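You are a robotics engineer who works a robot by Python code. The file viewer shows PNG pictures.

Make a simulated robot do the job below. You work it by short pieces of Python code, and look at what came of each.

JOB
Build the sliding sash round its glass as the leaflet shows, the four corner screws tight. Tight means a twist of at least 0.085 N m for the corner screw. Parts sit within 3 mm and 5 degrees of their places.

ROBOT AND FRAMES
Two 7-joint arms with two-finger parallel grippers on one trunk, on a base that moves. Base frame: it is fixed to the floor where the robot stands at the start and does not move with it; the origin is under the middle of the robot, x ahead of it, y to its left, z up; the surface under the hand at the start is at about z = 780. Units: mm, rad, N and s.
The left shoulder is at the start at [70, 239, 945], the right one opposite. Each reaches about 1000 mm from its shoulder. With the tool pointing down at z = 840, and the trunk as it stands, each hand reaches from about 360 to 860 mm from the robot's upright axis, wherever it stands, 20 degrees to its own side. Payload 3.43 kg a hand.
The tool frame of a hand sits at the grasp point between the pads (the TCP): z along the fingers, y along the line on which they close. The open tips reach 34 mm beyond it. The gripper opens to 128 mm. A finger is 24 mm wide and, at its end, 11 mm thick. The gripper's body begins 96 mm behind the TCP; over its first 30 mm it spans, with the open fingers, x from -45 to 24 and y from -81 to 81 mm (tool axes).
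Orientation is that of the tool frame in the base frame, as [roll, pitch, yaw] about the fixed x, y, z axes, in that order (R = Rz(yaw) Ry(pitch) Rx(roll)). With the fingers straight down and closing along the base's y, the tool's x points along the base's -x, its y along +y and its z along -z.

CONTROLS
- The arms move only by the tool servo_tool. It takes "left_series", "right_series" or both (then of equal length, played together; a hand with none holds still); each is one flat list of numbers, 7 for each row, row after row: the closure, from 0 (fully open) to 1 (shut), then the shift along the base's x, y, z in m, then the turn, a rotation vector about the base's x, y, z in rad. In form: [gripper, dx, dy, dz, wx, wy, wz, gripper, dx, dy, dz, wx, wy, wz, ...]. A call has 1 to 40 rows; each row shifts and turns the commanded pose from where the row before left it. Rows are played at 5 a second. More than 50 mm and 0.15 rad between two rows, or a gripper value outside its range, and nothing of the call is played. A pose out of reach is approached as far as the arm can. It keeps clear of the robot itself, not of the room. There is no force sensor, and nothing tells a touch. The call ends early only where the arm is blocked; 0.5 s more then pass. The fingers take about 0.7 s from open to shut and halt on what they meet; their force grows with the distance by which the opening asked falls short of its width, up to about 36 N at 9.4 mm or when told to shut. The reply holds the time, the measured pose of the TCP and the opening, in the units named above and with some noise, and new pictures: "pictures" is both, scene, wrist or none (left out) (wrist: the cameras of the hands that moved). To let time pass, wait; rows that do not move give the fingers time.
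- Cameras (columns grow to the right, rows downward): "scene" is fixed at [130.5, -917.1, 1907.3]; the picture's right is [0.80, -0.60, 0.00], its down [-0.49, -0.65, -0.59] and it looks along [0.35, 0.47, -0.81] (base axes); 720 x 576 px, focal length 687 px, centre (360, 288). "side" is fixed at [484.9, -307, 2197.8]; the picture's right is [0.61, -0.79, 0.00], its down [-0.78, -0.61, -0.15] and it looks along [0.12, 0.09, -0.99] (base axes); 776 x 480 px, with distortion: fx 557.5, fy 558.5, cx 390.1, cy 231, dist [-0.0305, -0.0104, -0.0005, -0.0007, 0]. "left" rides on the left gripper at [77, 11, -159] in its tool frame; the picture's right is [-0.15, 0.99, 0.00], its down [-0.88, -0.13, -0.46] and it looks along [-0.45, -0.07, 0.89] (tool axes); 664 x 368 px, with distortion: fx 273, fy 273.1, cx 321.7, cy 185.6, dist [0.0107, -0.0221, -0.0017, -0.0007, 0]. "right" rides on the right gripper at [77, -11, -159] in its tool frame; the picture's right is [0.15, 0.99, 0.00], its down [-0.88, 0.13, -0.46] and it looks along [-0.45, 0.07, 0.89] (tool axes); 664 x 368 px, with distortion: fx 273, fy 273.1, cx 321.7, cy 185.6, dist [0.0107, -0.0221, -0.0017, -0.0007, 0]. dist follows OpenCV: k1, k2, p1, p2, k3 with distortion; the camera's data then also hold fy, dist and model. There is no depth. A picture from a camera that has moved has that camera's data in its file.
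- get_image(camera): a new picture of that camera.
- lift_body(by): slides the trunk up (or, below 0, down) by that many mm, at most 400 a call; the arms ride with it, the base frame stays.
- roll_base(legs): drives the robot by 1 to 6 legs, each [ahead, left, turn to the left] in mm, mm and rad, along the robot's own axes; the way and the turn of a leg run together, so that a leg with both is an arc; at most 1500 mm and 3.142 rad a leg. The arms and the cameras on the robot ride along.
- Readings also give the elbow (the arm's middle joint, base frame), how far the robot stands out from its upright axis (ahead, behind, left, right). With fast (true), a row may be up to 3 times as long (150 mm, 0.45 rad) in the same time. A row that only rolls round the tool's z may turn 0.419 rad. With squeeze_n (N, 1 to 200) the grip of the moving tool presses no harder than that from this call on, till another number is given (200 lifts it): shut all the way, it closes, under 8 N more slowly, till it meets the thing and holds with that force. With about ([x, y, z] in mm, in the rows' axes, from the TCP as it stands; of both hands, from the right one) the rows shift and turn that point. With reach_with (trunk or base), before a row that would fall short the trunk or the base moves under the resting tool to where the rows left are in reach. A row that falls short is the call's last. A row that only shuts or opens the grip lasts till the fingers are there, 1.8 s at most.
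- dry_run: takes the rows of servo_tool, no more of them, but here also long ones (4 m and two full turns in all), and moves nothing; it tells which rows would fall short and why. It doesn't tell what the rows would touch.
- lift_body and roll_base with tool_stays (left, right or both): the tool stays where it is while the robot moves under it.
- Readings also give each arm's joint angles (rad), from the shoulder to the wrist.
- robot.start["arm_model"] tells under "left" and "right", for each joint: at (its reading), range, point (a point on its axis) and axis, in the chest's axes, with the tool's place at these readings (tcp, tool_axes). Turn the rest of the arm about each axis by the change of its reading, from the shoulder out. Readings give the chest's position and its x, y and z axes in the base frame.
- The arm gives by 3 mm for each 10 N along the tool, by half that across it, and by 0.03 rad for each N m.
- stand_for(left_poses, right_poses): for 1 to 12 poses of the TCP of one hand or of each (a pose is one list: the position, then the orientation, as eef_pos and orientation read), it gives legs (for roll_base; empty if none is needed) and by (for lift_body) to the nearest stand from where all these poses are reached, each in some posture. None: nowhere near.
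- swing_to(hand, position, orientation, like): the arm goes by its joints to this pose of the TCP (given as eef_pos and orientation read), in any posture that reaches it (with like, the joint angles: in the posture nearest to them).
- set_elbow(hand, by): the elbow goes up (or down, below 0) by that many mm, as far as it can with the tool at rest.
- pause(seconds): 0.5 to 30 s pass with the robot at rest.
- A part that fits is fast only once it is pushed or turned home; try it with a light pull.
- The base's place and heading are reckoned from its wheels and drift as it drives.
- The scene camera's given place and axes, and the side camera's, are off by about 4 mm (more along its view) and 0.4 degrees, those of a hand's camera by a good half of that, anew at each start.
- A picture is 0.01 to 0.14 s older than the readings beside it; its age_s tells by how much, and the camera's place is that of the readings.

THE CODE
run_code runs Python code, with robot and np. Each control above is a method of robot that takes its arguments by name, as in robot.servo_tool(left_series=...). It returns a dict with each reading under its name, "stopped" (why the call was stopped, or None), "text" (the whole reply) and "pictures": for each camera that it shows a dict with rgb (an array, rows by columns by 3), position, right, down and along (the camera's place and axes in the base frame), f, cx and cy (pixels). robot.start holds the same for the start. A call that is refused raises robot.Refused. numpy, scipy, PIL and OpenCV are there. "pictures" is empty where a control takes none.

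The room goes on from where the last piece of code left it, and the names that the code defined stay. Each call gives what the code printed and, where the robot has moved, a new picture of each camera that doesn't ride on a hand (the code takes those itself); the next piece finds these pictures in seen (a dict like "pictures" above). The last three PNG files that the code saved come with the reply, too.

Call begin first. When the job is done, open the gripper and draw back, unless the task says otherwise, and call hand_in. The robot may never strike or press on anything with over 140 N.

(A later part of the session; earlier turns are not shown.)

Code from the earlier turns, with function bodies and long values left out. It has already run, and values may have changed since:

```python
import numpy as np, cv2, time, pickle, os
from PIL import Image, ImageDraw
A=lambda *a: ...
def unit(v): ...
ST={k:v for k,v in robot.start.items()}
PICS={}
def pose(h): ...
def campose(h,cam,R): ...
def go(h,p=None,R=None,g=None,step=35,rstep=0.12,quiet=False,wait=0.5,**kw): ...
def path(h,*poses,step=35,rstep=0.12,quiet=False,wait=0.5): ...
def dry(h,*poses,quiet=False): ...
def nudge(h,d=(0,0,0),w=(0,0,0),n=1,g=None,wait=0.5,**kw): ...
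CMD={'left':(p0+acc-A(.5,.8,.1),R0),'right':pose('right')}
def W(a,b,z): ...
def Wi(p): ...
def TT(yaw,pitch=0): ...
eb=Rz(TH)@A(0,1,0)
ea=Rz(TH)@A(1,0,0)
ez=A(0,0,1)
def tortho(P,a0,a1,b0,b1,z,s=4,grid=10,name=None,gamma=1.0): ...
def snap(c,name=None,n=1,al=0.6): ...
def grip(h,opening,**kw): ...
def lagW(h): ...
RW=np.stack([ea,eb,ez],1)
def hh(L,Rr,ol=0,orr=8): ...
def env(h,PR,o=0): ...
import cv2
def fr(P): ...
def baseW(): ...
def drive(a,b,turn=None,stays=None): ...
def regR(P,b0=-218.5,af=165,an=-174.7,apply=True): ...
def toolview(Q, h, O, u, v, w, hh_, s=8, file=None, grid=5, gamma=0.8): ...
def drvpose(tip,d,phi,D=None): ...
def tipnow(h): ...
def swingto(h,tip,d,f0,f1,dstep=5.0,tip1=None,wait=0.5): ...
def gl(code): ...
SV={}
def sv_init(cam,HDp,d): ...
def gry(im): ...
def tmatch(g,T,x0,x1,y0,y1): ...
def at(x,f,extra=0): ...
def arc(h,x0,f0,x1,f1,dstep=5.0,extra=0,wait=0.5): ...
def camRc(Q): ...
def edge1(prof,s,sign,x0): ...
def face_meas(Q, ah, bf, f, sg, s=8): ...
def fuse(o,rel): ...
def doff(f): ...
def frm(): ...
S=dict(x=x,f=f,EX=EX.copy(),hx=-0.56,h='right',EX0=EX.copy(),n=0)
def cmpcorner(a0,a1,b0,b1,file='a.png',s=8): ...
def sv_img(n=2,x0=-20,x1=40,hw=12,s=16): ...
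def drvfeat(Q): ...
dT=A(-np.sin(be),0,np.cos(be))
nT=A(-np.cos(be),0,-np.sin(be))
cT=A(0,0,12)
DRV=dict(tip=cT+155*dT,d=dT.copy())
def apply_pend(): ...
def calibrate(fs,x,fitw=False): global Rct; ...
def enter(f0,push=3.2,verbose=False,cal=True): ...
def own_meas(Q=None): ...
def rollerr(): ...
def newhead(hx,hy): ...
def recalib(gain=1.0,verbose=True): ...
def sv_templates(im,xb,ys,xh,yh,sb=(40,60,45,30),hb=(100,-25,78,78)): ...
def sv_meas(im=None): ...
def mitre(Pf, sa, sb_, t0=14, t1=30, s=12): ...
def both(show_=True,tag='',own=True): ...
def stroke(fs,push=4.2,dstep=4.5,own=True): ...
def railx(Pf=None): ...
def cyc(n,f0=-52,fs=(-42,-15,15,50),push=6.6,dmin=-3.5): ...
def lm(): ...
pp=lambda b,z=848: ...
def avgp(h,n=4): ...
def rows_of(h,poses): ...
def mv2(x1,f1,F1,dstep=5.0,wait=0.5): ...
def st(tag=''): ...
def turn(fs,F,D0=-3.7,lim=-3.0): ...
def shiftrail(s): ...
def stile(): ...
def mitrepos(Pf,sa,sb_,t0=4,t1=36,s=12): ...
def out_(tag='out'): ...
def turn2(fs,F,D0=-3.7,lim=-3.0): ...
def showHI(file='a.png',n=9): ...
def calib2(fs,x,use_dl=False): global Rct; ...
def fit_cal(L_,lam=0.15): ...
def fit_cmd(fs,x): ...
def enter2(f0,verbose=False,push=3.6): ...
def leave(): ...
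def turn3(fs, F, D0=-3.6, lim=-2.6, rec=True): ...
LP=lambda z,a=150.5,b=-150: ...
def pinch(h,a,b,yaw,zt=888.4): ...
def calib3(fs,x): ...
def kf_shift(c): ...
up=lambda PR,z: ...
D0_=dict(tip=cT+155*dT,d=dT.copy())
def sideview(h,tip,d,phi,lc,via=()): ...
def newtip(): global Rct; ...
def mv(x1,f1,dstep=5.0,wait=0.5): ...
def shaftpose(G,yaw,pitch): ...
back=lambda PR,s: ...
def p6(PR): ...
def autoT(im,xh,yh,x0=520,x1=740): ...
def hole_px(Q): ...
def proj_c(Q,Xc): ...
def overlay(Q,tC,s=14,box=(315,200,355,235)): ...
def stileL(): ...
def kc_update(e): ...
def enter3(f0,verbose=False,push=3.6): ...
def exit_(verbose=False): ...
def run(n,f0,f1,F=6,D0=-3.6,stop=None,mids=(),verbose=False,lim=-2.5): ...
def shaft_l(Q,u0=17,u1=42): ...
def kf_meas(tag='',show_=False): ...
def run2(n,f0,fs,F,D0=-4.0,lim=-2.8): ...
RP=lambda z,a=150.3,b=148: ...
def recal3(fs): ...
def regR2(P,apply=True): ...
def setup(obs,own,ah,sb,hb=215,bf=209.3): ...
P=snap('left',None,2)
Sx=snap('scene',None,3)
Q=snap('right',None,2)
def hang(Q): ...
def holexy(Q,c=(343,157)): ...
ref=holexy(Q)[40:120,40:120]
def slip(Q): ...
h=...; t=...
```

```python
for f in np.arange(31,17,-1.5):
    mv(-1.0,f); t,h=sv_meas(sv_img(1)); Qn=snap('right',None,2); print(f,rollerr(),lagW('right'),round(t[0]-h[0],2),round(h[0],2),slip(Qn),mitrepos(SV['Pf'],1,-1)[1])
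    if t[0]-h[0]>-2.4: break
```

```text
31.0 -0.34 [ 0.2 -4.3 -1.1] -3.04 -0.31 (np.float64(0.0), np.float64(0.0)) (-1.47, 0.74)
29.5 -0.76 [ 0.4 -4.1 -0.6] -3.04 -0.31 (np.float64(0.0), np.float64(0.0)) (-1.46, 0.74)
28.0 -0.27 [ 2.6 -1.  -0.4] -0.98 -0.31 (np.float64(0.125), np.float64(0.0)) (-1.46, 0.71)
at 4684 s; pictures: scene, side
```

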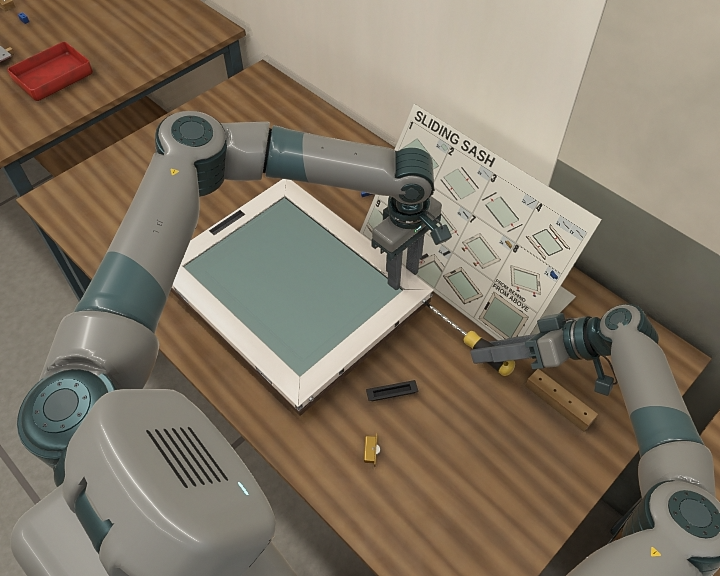

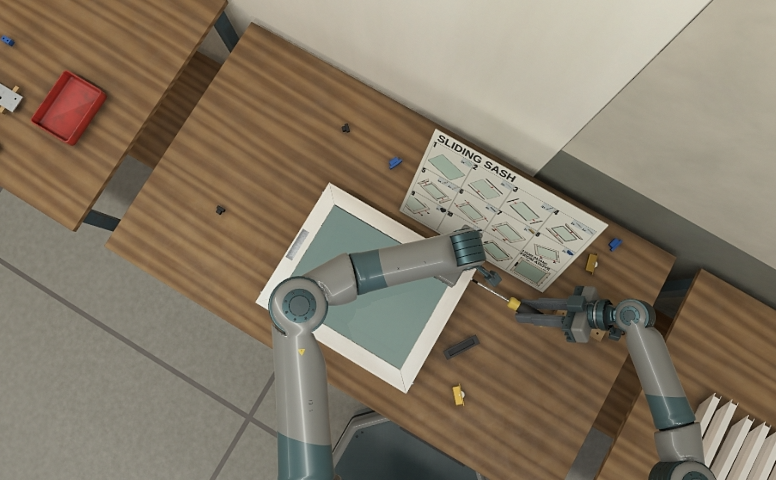

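```python
mv(8,28); print(rollerr()); mv(14,0,dstep=6.8); path('right',at(45,0),at(45,0,A(0,0,15)),quiet=True); S['x']=45
print(avgp('left',3)); grip('left',52); print(avgp('left',3))
Pn=snap('left',None,3); Pf=dict(SV['P']); Pf['rgb']=Pn['rgb']; I0=tortho(Pf,120,180,-225,-160,858.2,s=12,grid=10,gamma=1.5,name='b.png')
p,R=CMD['left']; go('left',p+A(0,0,50),R,quiet=True); grip('left',0)
c4=campose('left',W(100,10,1200),TT(0,-12)); c5=campose('left',W(-130,10,1200),TT(0,-12))
path('left',c4,quiet=True); P=snap('left',None,3); PICS['ov14']=P; I1=tortho(P,20,200,-240,240,858.2,s=3,grid=20,gamma=1.8)
path('left',c5,quiet=True); P=snap('left',None,3); PICS['ov15']=P; I2=tortho(P,-200,20,-240,240,858.2,s=3,grid=20,gamma=1.8)
Image.fromarray(np.vstack([np.array(I1),np.array(I2)])).save('a.png')
```

```text
-0.27
[ 151.09 -148.07  888.1 ]
left opening 52.7
[ 150.79 -148.13  887.27]
left opening 0.2
at 4704 s; pictures: scene, side, b.png, a.png
```

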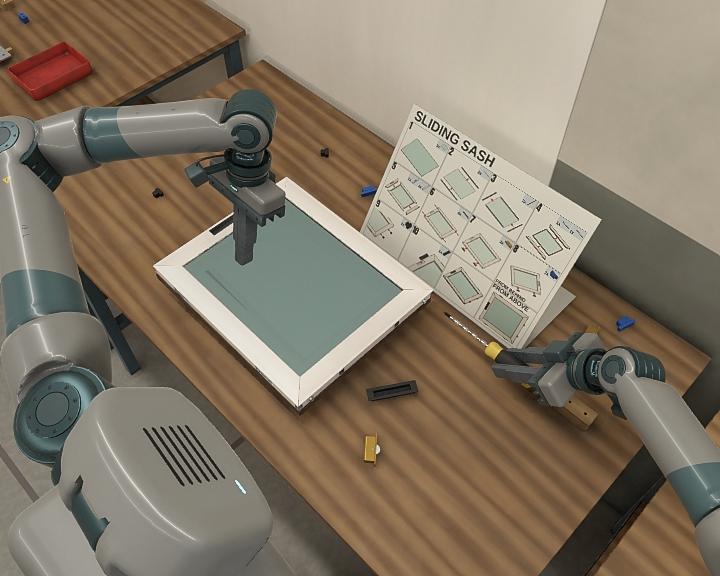

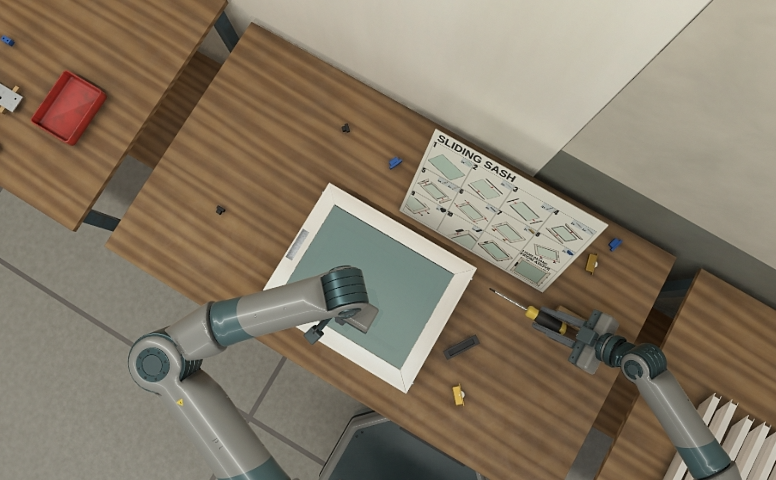

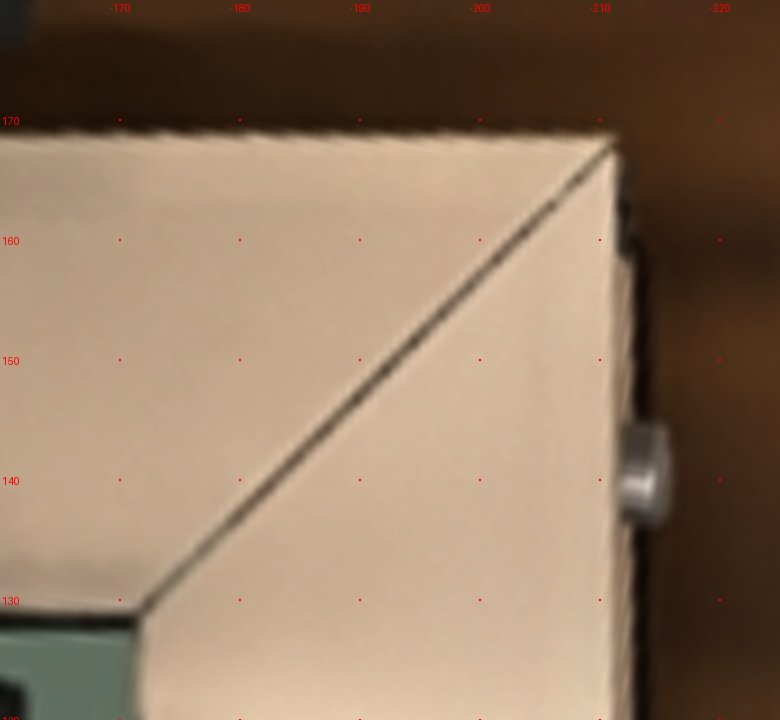

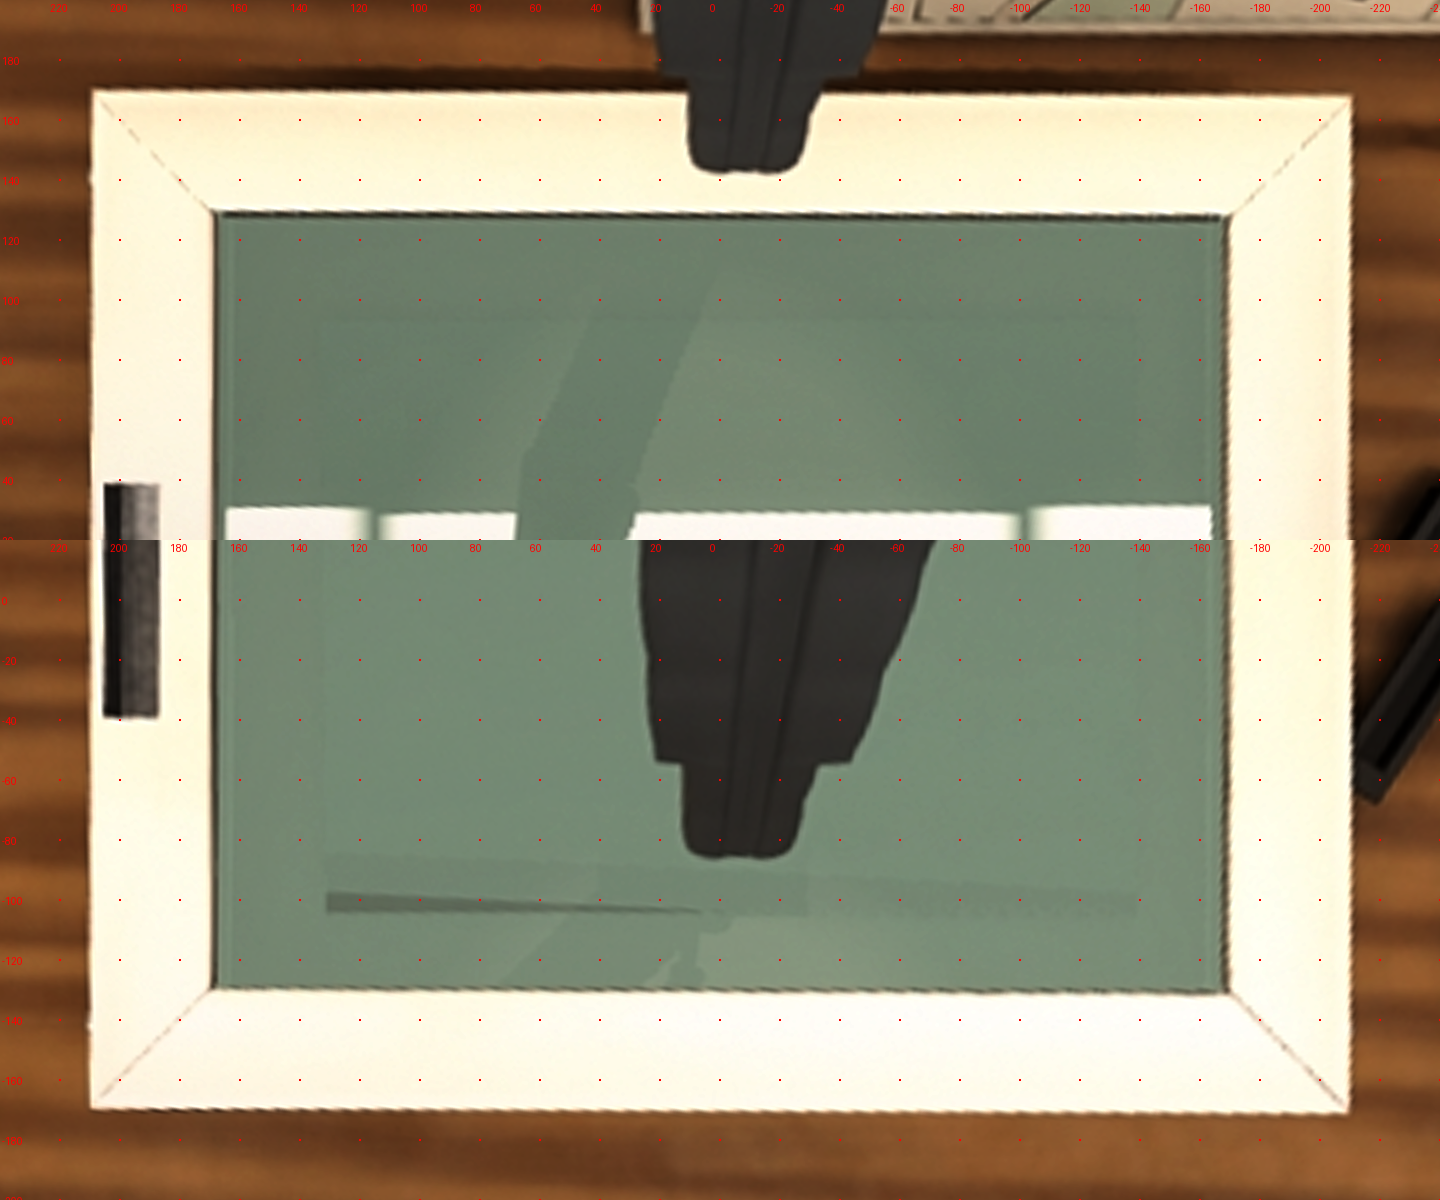

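```python
import inspect
r=robot.get_image(camera='scene'); Image.fromarray(r['pictures']['scene']['rgb']).save('a.png')
print(Wi(pose('right')[0]),Wi(pose('left')[0]),ST['right_opening'],baseW())
```

```text
[ 141.797 -419.594  873.6  ] [ -85.011    0.217 1025.8  ] 33.0 [-524.9 -425.     0.4]
at 4704 s; pictures: a.png
```

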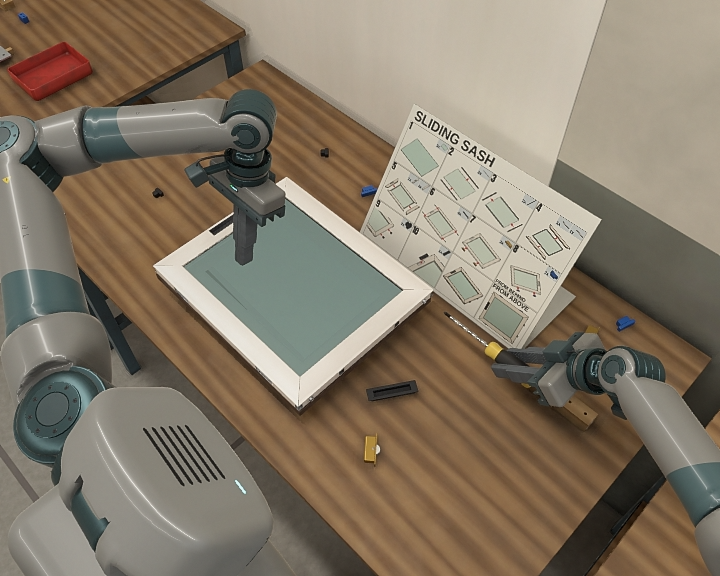

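```python
tip0=W(70,-300,850)
rp=drvpose(tip0,eb,0)
G=tip0-eb*71
lp=shaftpose(G,-90,30)
print(hh(lp,rp,30,32),hh(up(lp,40),rp,30,32),env('right',rp,32),env('left',lp,30))
print(Wi(lp[0]),Wi(rp[0]))
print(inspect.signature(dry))
print(dry('right',rp)); print(dry('left',up(lp,120),up(lp,40),lp))
```

```text
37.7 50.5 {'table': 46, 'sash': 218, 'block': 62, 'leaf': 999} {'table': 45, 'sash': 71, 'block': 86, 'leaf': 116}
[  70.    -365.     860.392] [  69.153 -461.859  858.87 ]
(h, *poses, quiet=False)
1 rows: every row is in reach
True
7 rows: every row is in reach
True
at 4704 s; pictures: scene, side
```

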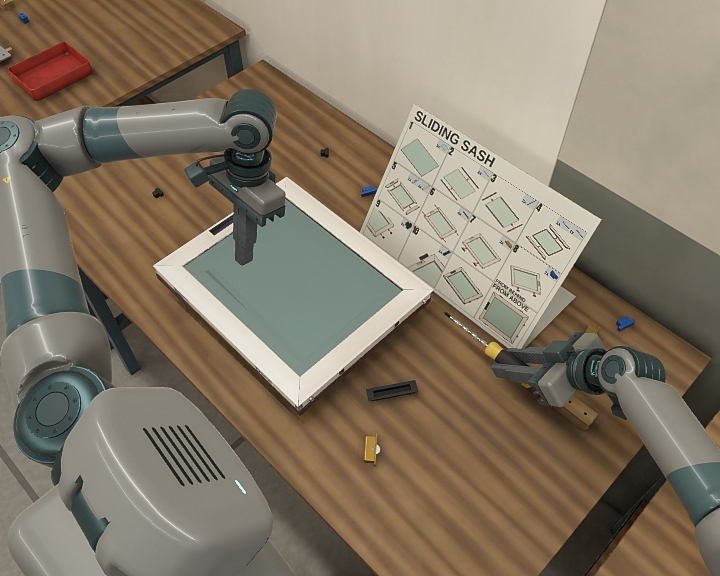

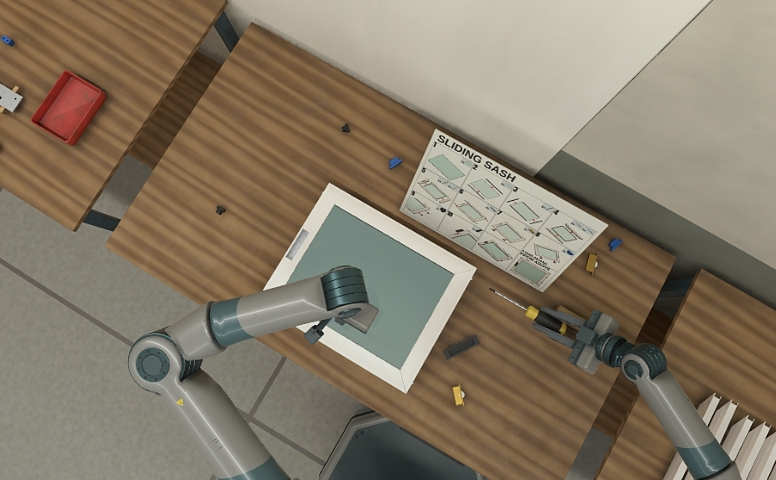

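```python
path('right',up(rp,15),rp,quiet=True)
grip('left',30)
path('left',up(lp,140),up(lp,40),quiet=True)
Q=snap('left',None,3)
Image.fromarray(Q['rgb']).resize((1328,736),Image.BICUBIC).save('a.png')
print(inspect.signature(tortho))
print(Wi(tipnow('right')),Wi(pose('left')[0]))
tortho(Q,-10,150,-440,-280,850,s=5,name='b.png') if 0 else None
```

```text
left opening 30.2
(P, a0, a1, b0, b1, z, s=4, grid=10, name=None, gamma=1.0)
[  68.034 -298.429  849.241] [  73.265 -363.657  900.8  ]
at 4712 s; pictures: scene, side, a.png
```

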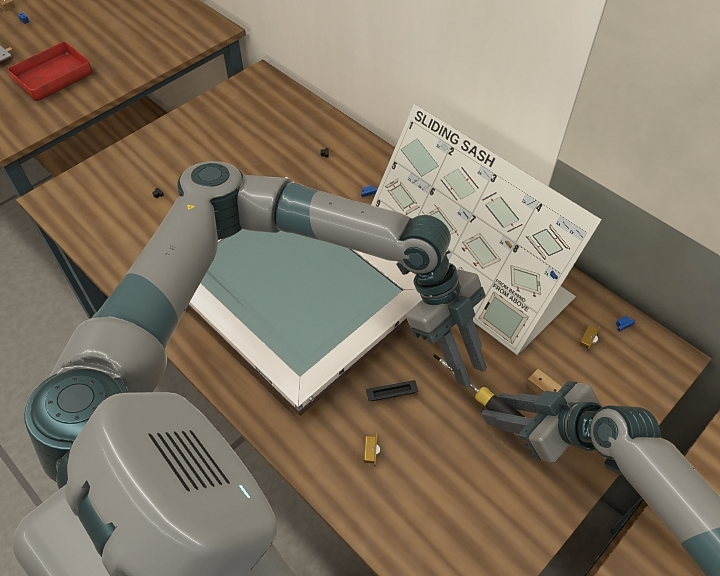

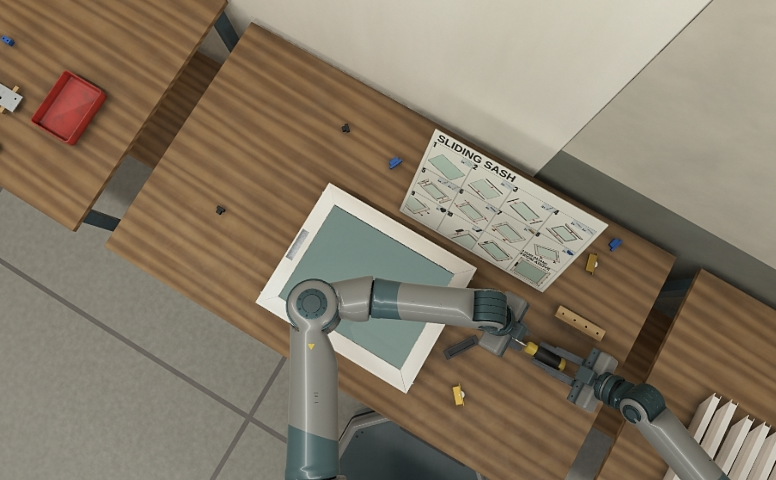

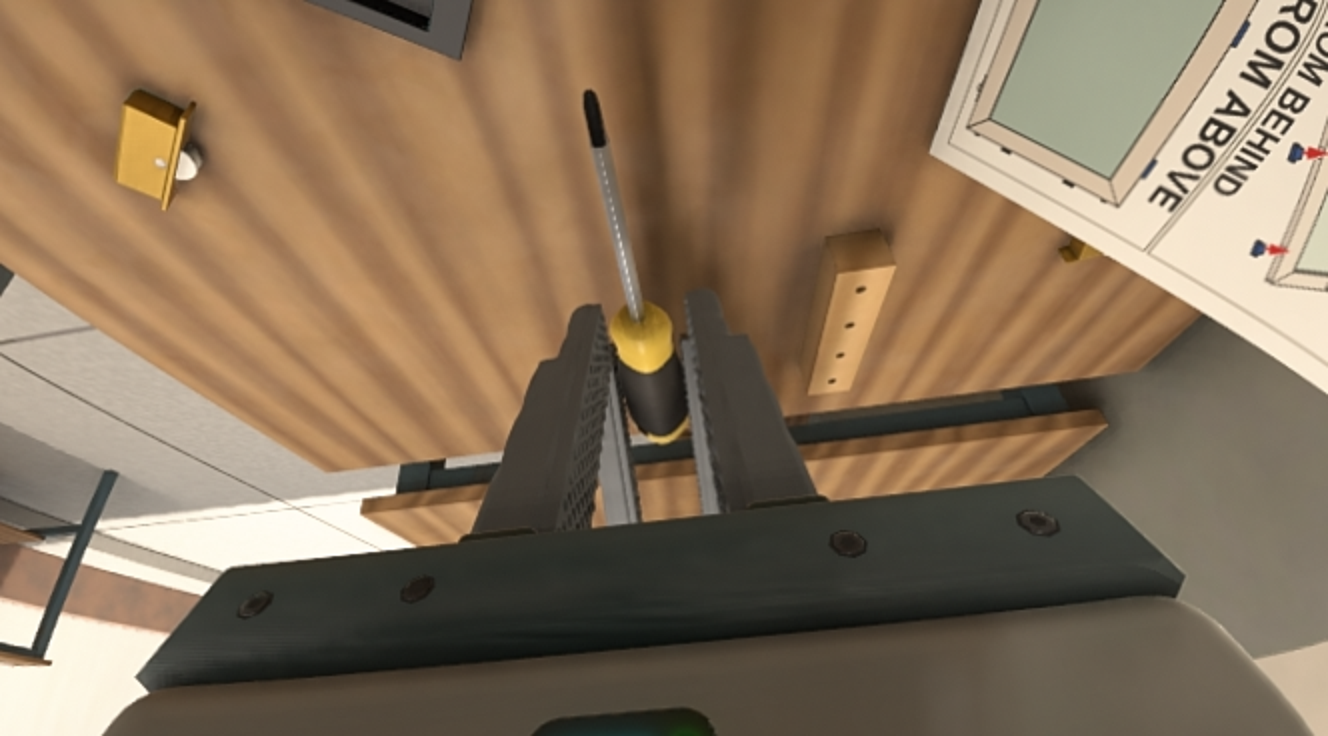

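```python
tortho(Q,30,110,-440,-280,850,s=6,name='a.png')
print(avgp('left',3),avgp('right',3))
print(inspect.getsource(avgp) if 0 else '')
```

```text
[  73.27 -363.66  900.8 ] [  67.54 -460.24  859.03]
at 4715 s; pictures: scene, side, a.png
```

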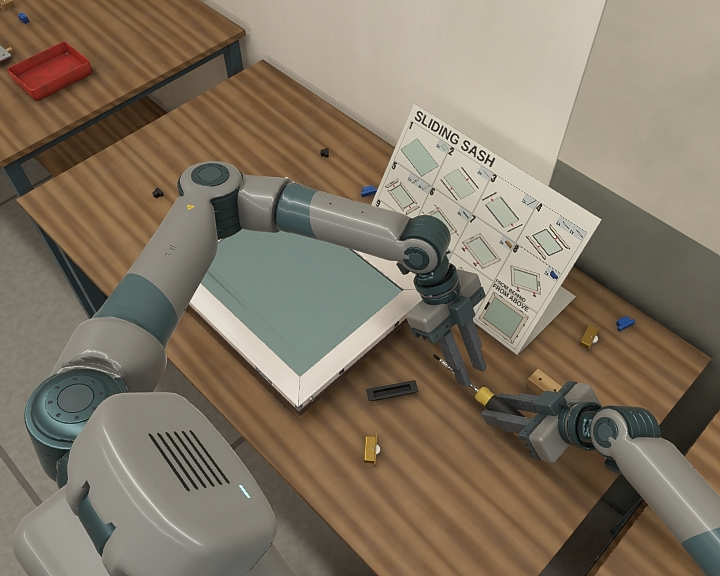

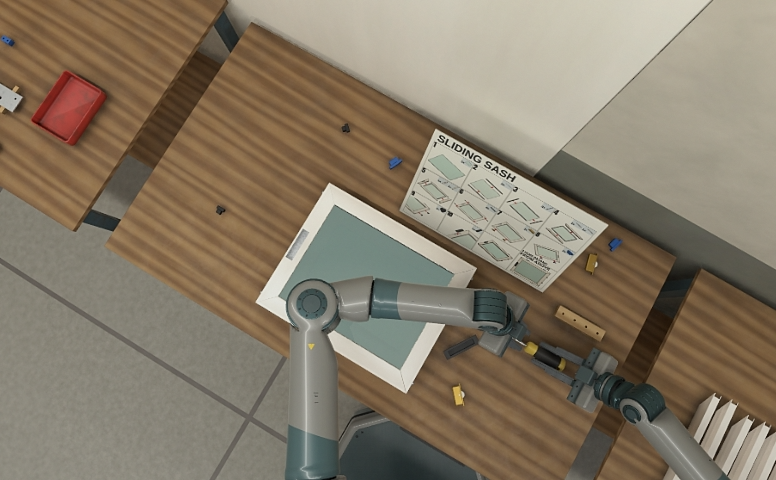

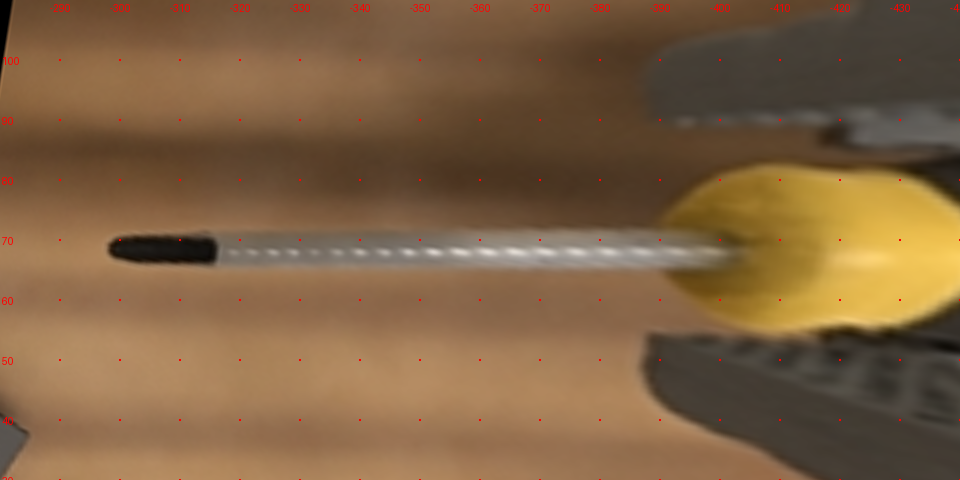

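```python
off=-ea*4.0
lp2=(lp[0]+off,lp[1])
path('left',up(lp2,20),lp2,quiet=True,step=12)
for i in range(3):
    p=avgp('left',2); print(p)
    e=A(68.3-p[0],0,860.2-p[2])
    if abs(e[0])<0.7 and abs(e[2])<1.5: break
    lp2=(lp2[0]+ea*e[0]*0.8+ez*e[2]*0.8,lp2[1]); path('left',lp2,quiet=True)
for o in (18,10,0): grip('left',o)
print(avgp('left',2),avgp('right',2))
Q=snap('left',None,2); Image.fromarray(Q['rgb']).resize((1328,736),Image.BICUBIC).save('a.png')
```

```text
[  67.52 -363.75  858.2 ]
[  68.84 -362.74  861.  ]
left opening 18.1
left opening 10.0
left opening 4.7
[  67.9  -363.94  860.8 ] [  67.54 -460.24  859.1 ]
at 4727 s; pictures: scene, side, a.png
```

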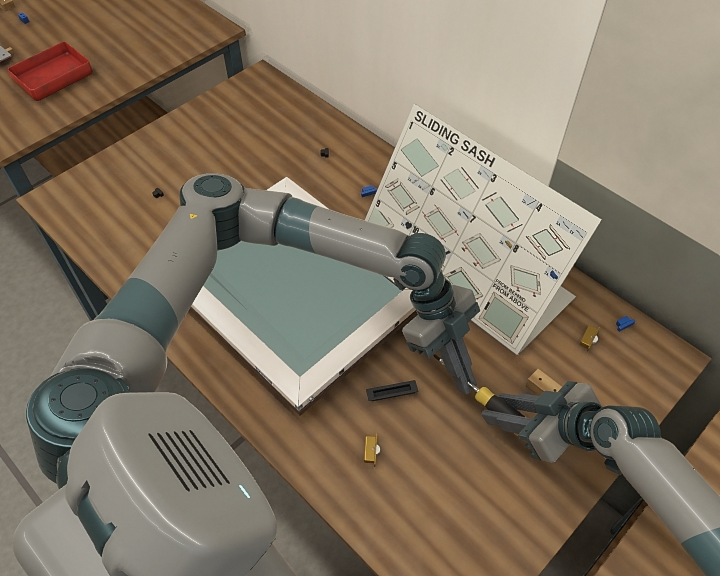

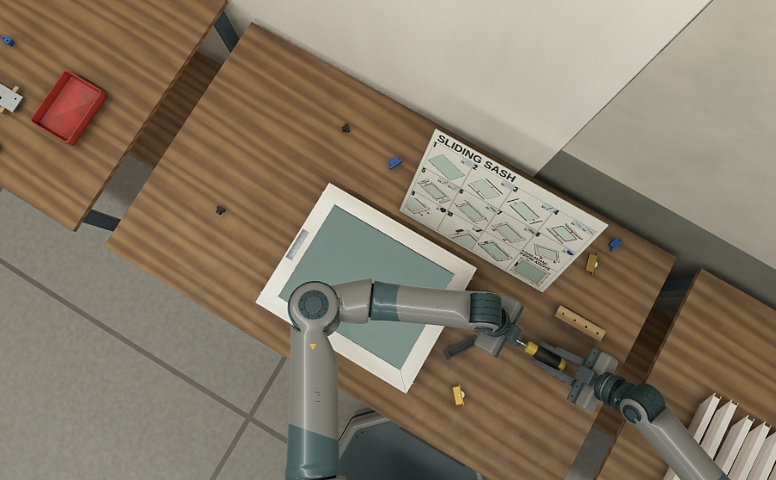

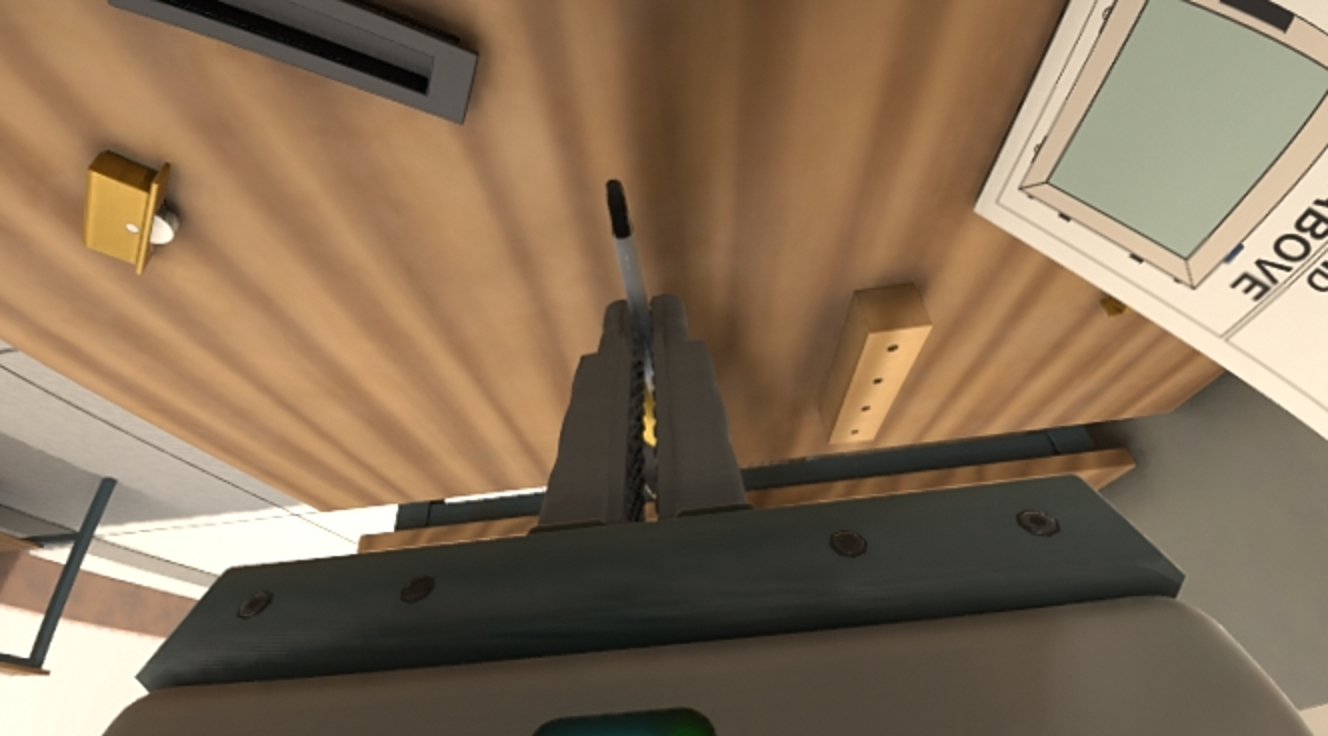

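```python
Q0=snap('right',None,3); print(hole_px(Q0))
grip('right',38); grip('right',46)
Q=snap('right',None,3)
a=Image.fromarray(Q0['rgb'][110:260,260:400]).resize((560,600),Image.BICUBIC); b=Image.fromarray(Q['rgb'][110:260,260:400]).resize((560,600),Image.BICUBIC)
Image.fromarray(np.hstack([np.array(a),np.array(b)])).save('a.png')
print(avgp('left',2),avgp('right',2))
```

```text
[165.33 311.12   0.06]
right opening 37.7
right opening 45.9
[  67.9  -363.94  860.6 ] [  67.7  -459.75  859.  ]
at 4732 s; pictures: scene, side, a.png
```

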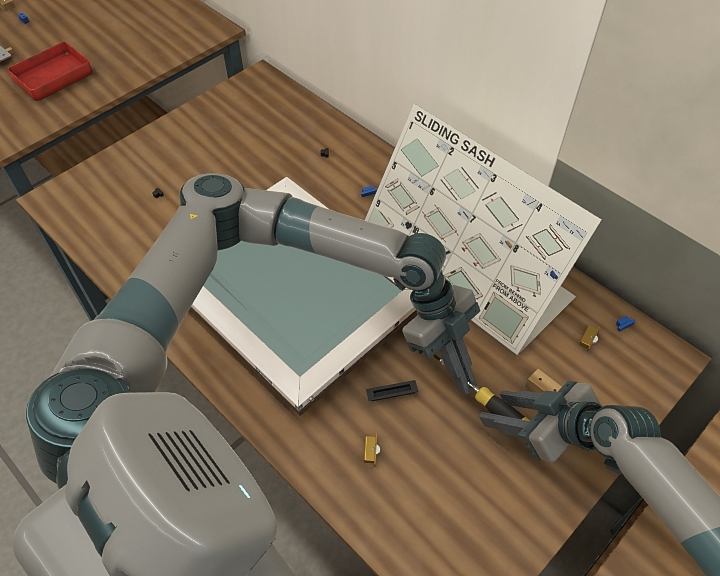

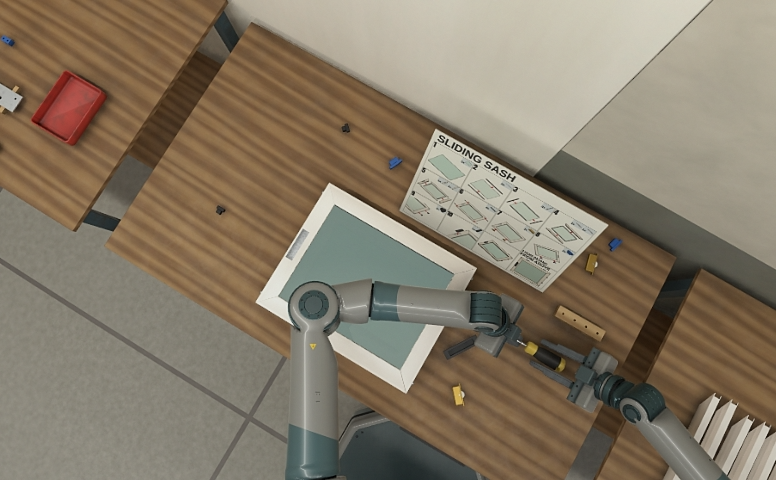

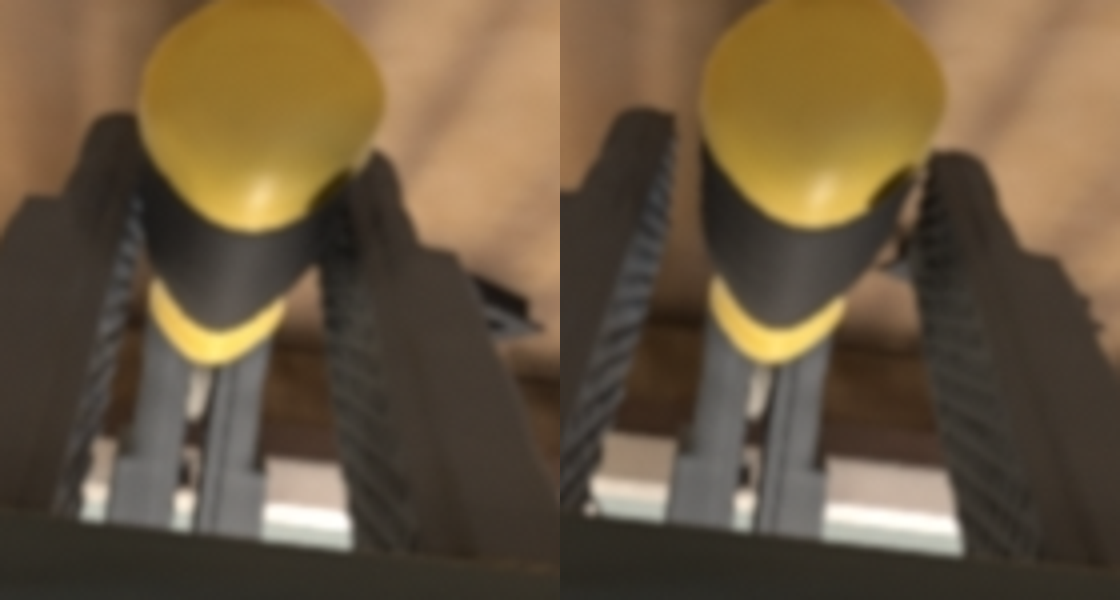

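```python
tipm=W(68.4,-298.0,849.6)
lagv=CMD['right'][0]-pose('right')[0]; print(RW.T@lagv)
PRs=[drvpose(tipm+lagv*0.6,eb,f,D0_) for f in (0,-15,-30,-42)]
for PR in PRs: print(hh(CMD['left'],PR,5,46),env('right',PR,46))
print(dry('right',*PRs))
path('right',*PRs,quiet=True,rstep=0.1)
p,R=pose('right'); print(Wi(p+R@D0_['tip']),Wi(p+R@cT))
Q=snap('right',None,3); print(hole_px(Q))
Image.fromarray(Q['rgb'][90:260,250:400]).resize((750,850),Image.BICUBIC).save('a.png')
```

```text
[ 1.455 -2.106 -0.13 ]
38.8 {'table': 45, 'sash': 218, 'block': 55, 'leaf': 999}
38.4 {'table': 37, 'sash': 218, 'block': 60, 'leaf': 999}
38.8 {'table': 31, 'sash': 218, 'block': 60, 'leaf': 999}
39.7 {'table': 29, 'sash': 218, 'block': 63, 'leaf': 999}
4 rows: every row is in reach
True
[  68.126 -297.761  849.795] [  67.726 -452.758  850.733]
[163.36 327.12   0.35]
at 4735 s; pictures: scene, side, a.png
```

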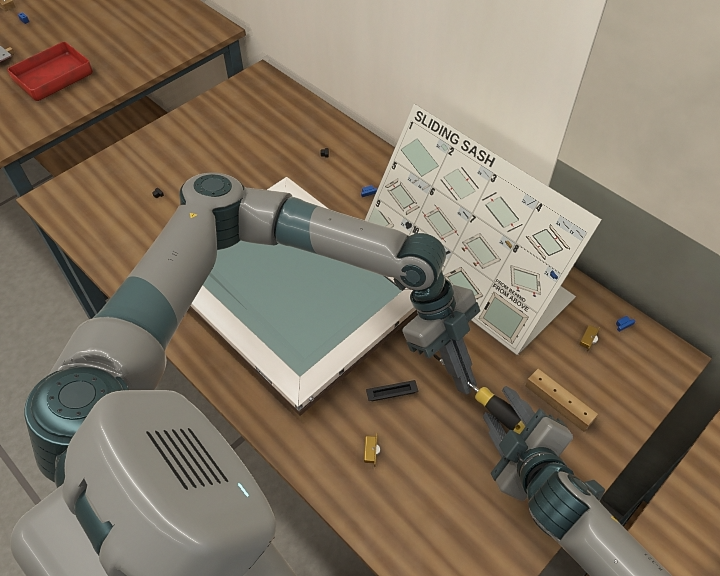

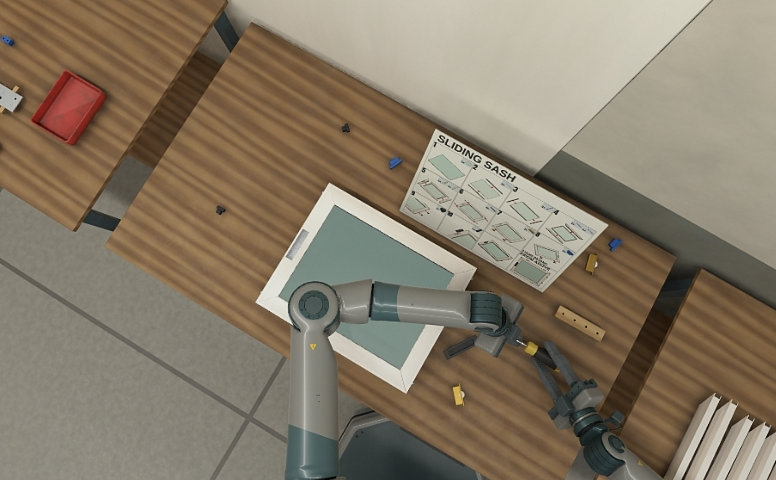

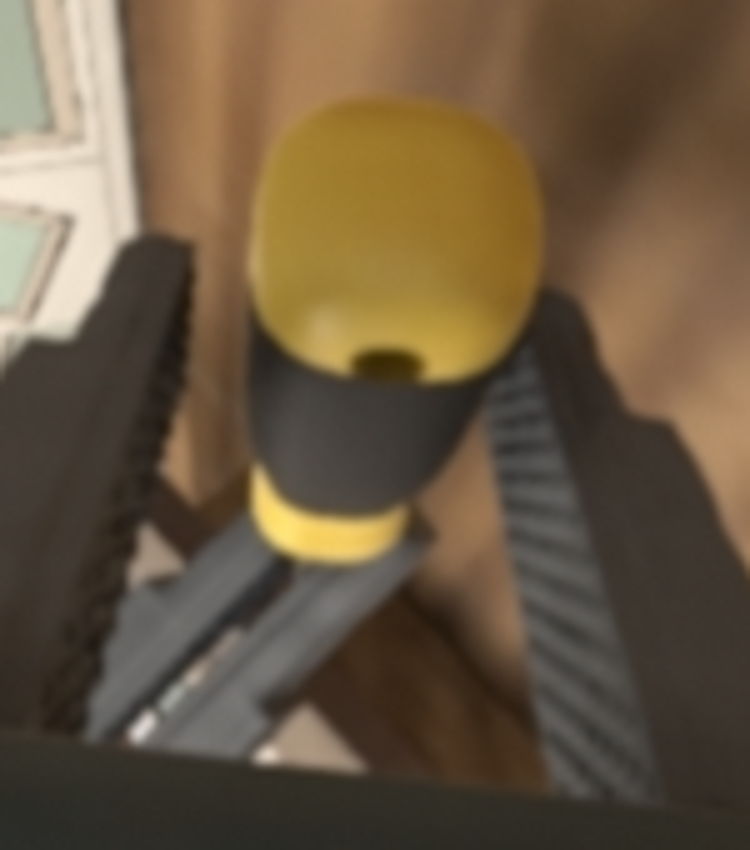

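```python
nudge('right',d=pose('right')[1][:,1]*1.2)
for o in (38,33,28,0): grip('right',o)
Q=snap('right',None,3); print(hole_px(Q))
Image.fromarray(Q['rgb'][90:260,250:400]).resize((750,850),Image.BICUBIC).save('a.png')
print(avgp('left',2),avgp('right',2))
```

```text
right opening 38.0
right opening 32.6
right opening 32.0
right opening 31.4
[163.7  323.31   0.4 ]
[  68.14 -364.47  860.5 ] [  61.16 -459.7   855.8 ]
at 4744 s; pictures: scene, side, a.png
```

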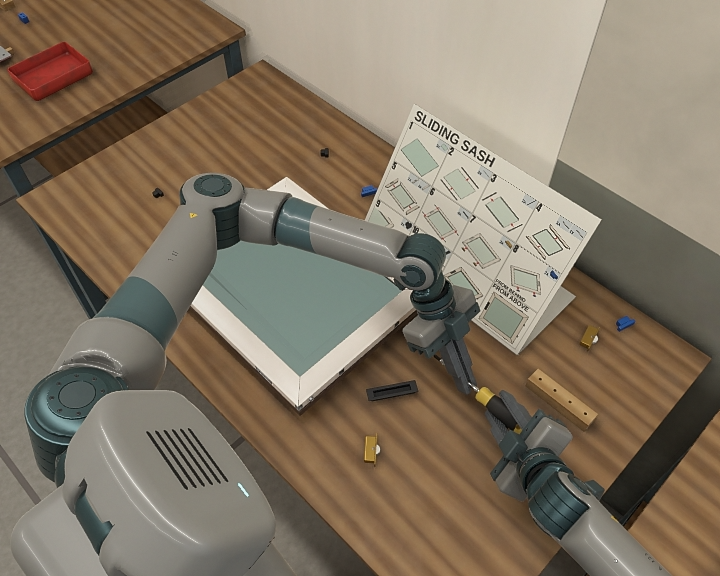

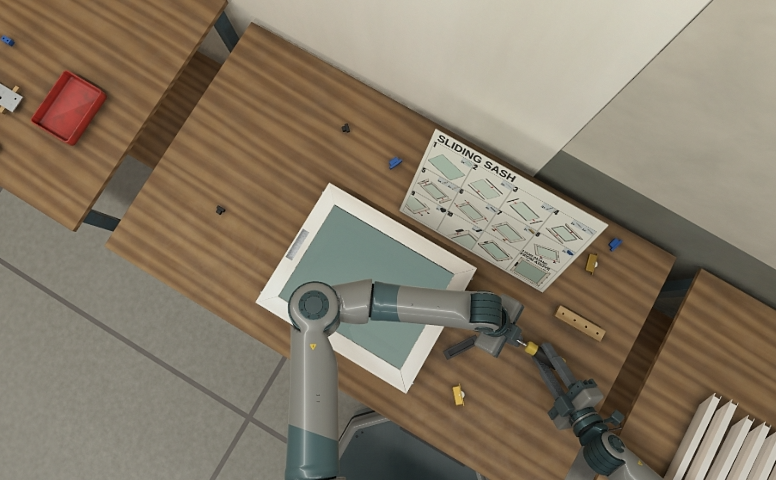

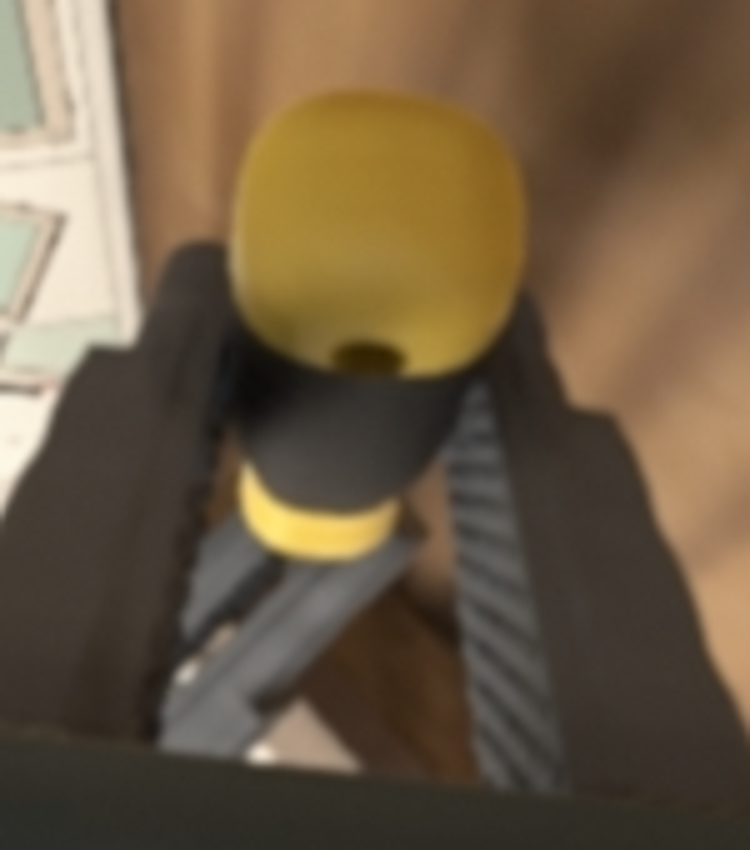

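```python
grip('left',14); grip('left',30)
path('left',up(CMD['left'],60),up(CMD['left'],170),quiet=True)
grip('left',0)
DRV['tip']=D0_['tip'].copy(); DRV['d']=D0_['d'].copy()
path('right',drvpose(W(70,-300,870),eb,-20),drvpose(W(70,-300,880),eb,0),quiet=True)
lc=campose('left',W(-120,-370,1075),TT(0,8))
rp_=drvpose(W(70,-300,880),eb,45)
print(hh(lc,rp_,0,32),env('left',lc),env('right',rp_,32),Wi(lc[0]))
print(dry('left',lc),dry('right',rp_))
```

```text
left opening 14.0
left opening 29.8
left opening 0.0
63.9 {'table': 113, 'sash': 158, 'block': 192, 'leaf': 239} {'table': 64, 'sash': 219, 'block': 40, 'leaf': 999} [ -21.621 -381.     928.264]
5 rows: every row is in reach
2 rows: every row is in reach
True True
at 4754 s; pictures: scene, side
```

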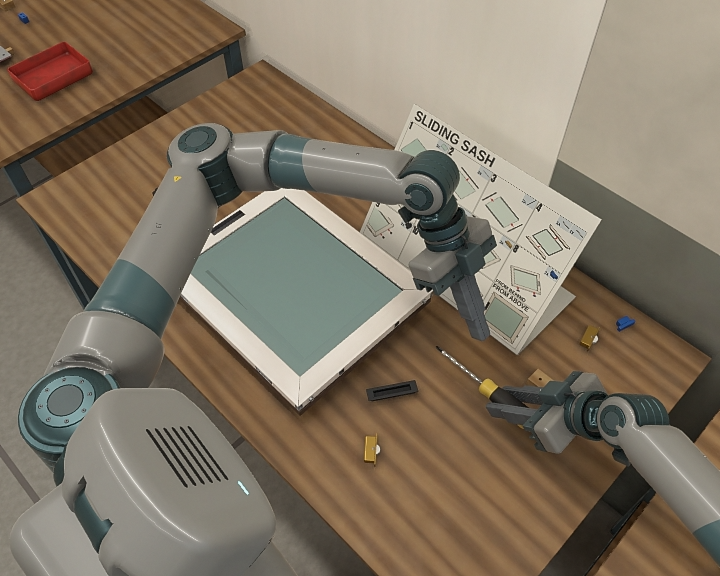

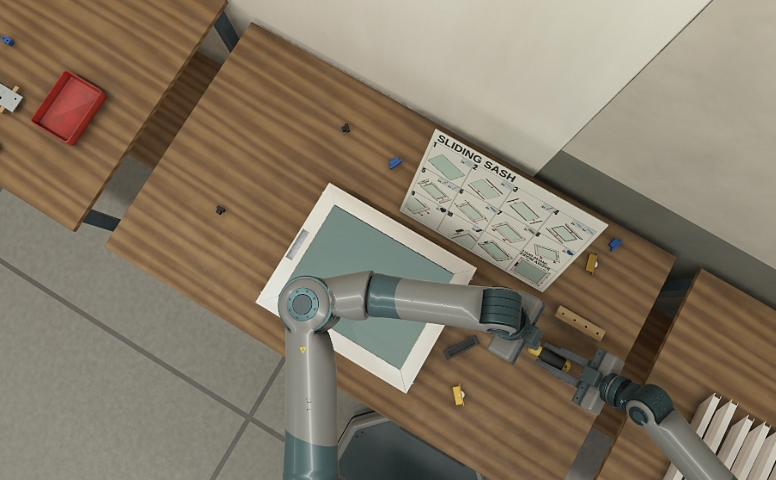

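```python
lc=campose('left',W(-130,-350,1090),TT(0,5))
Q=sideview('right',W(70,-300,880),eb,45,lc,via=(up(lc,90),))
toolview(Q,'right',cT+50*dT,dT,nT,120,30,s=5,file='a.png',grid=10)
Image.fromarray(Q['rgb']).save('b.png')
```

```text
clear 92.3 {'table': 64, 'sash': 219, 'block': 40, 'leaf': 999} {'table': 123, 'sash': 145, 'block': 218, 'leaf': 260}
at 4761 s; pictures: scene, side, a.png, b.png
```

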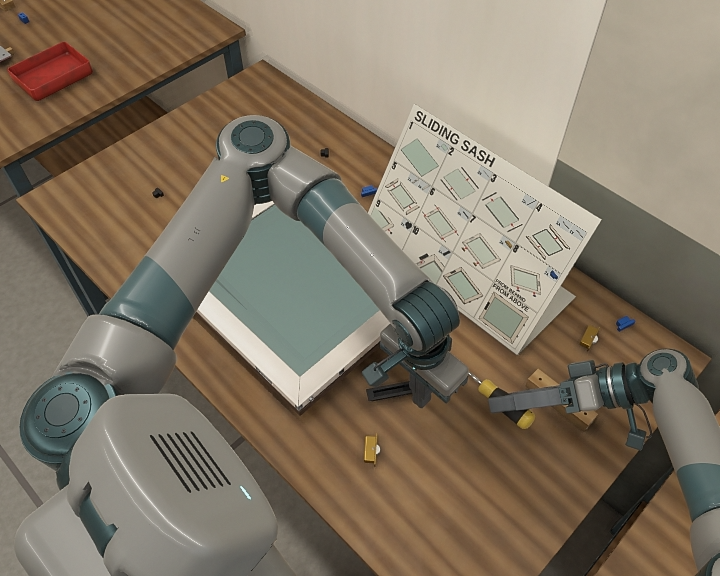

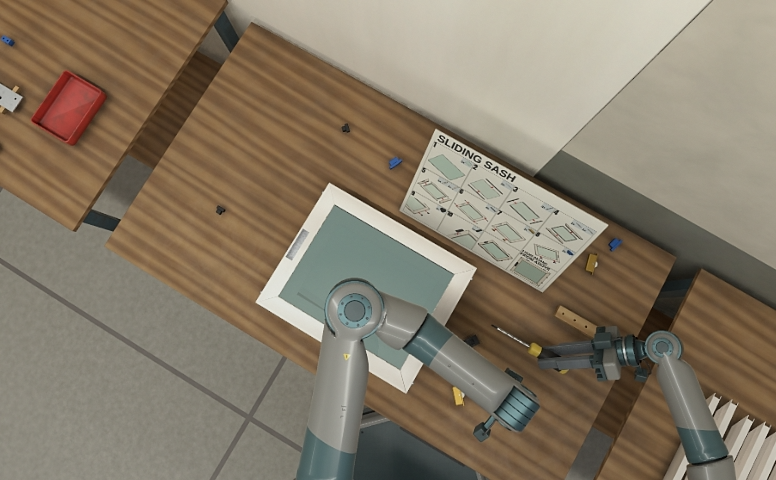

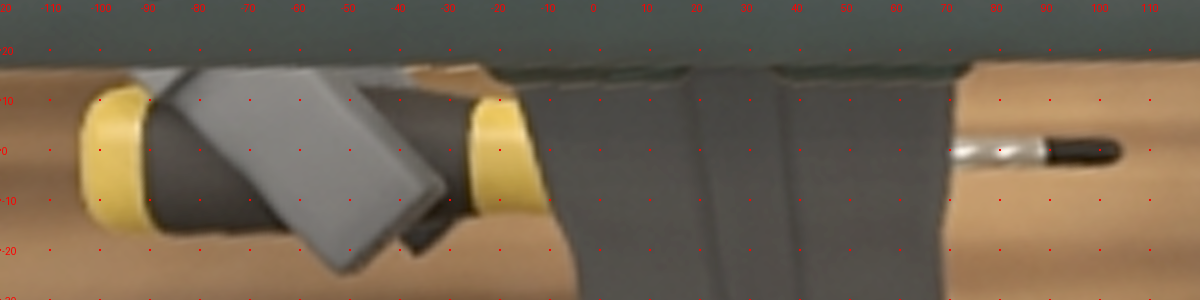

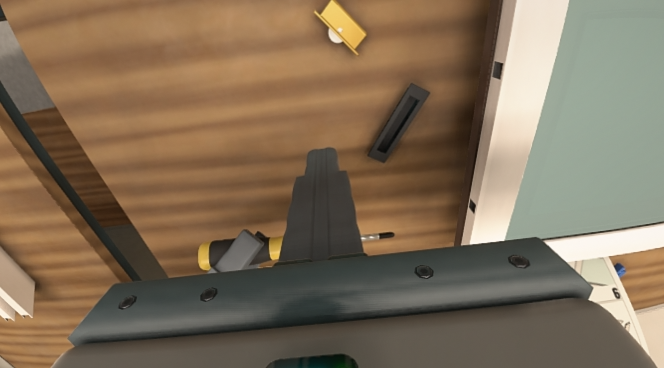

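```python
DRV['tip']=cT+154.5*dT-0.2*nT; DRV['d']=unit(dT+0.008*nT)
path('left',up(CMD['left'],100),quiet=True)
path('right',drvpose(W(70,-300,885),eb,20),drvpose(W(70,-300,885),eb,0),quiet=True)
path('left',(W(40,-160,1030),TT(-60,0)),(W(130,-120,1020),TT(-90,-5)),quiet=True)
print(ST.get('chest_pos'),[k for k in ST if 'chest' in k])
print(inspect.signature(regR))
drive(-732,-425)
```

```text
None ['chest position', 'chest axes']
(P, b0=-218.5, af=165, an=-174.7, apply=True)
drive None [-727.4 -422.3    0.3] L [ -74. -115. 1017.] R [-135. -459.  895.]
at 4772 s; pictures: scene, side
```

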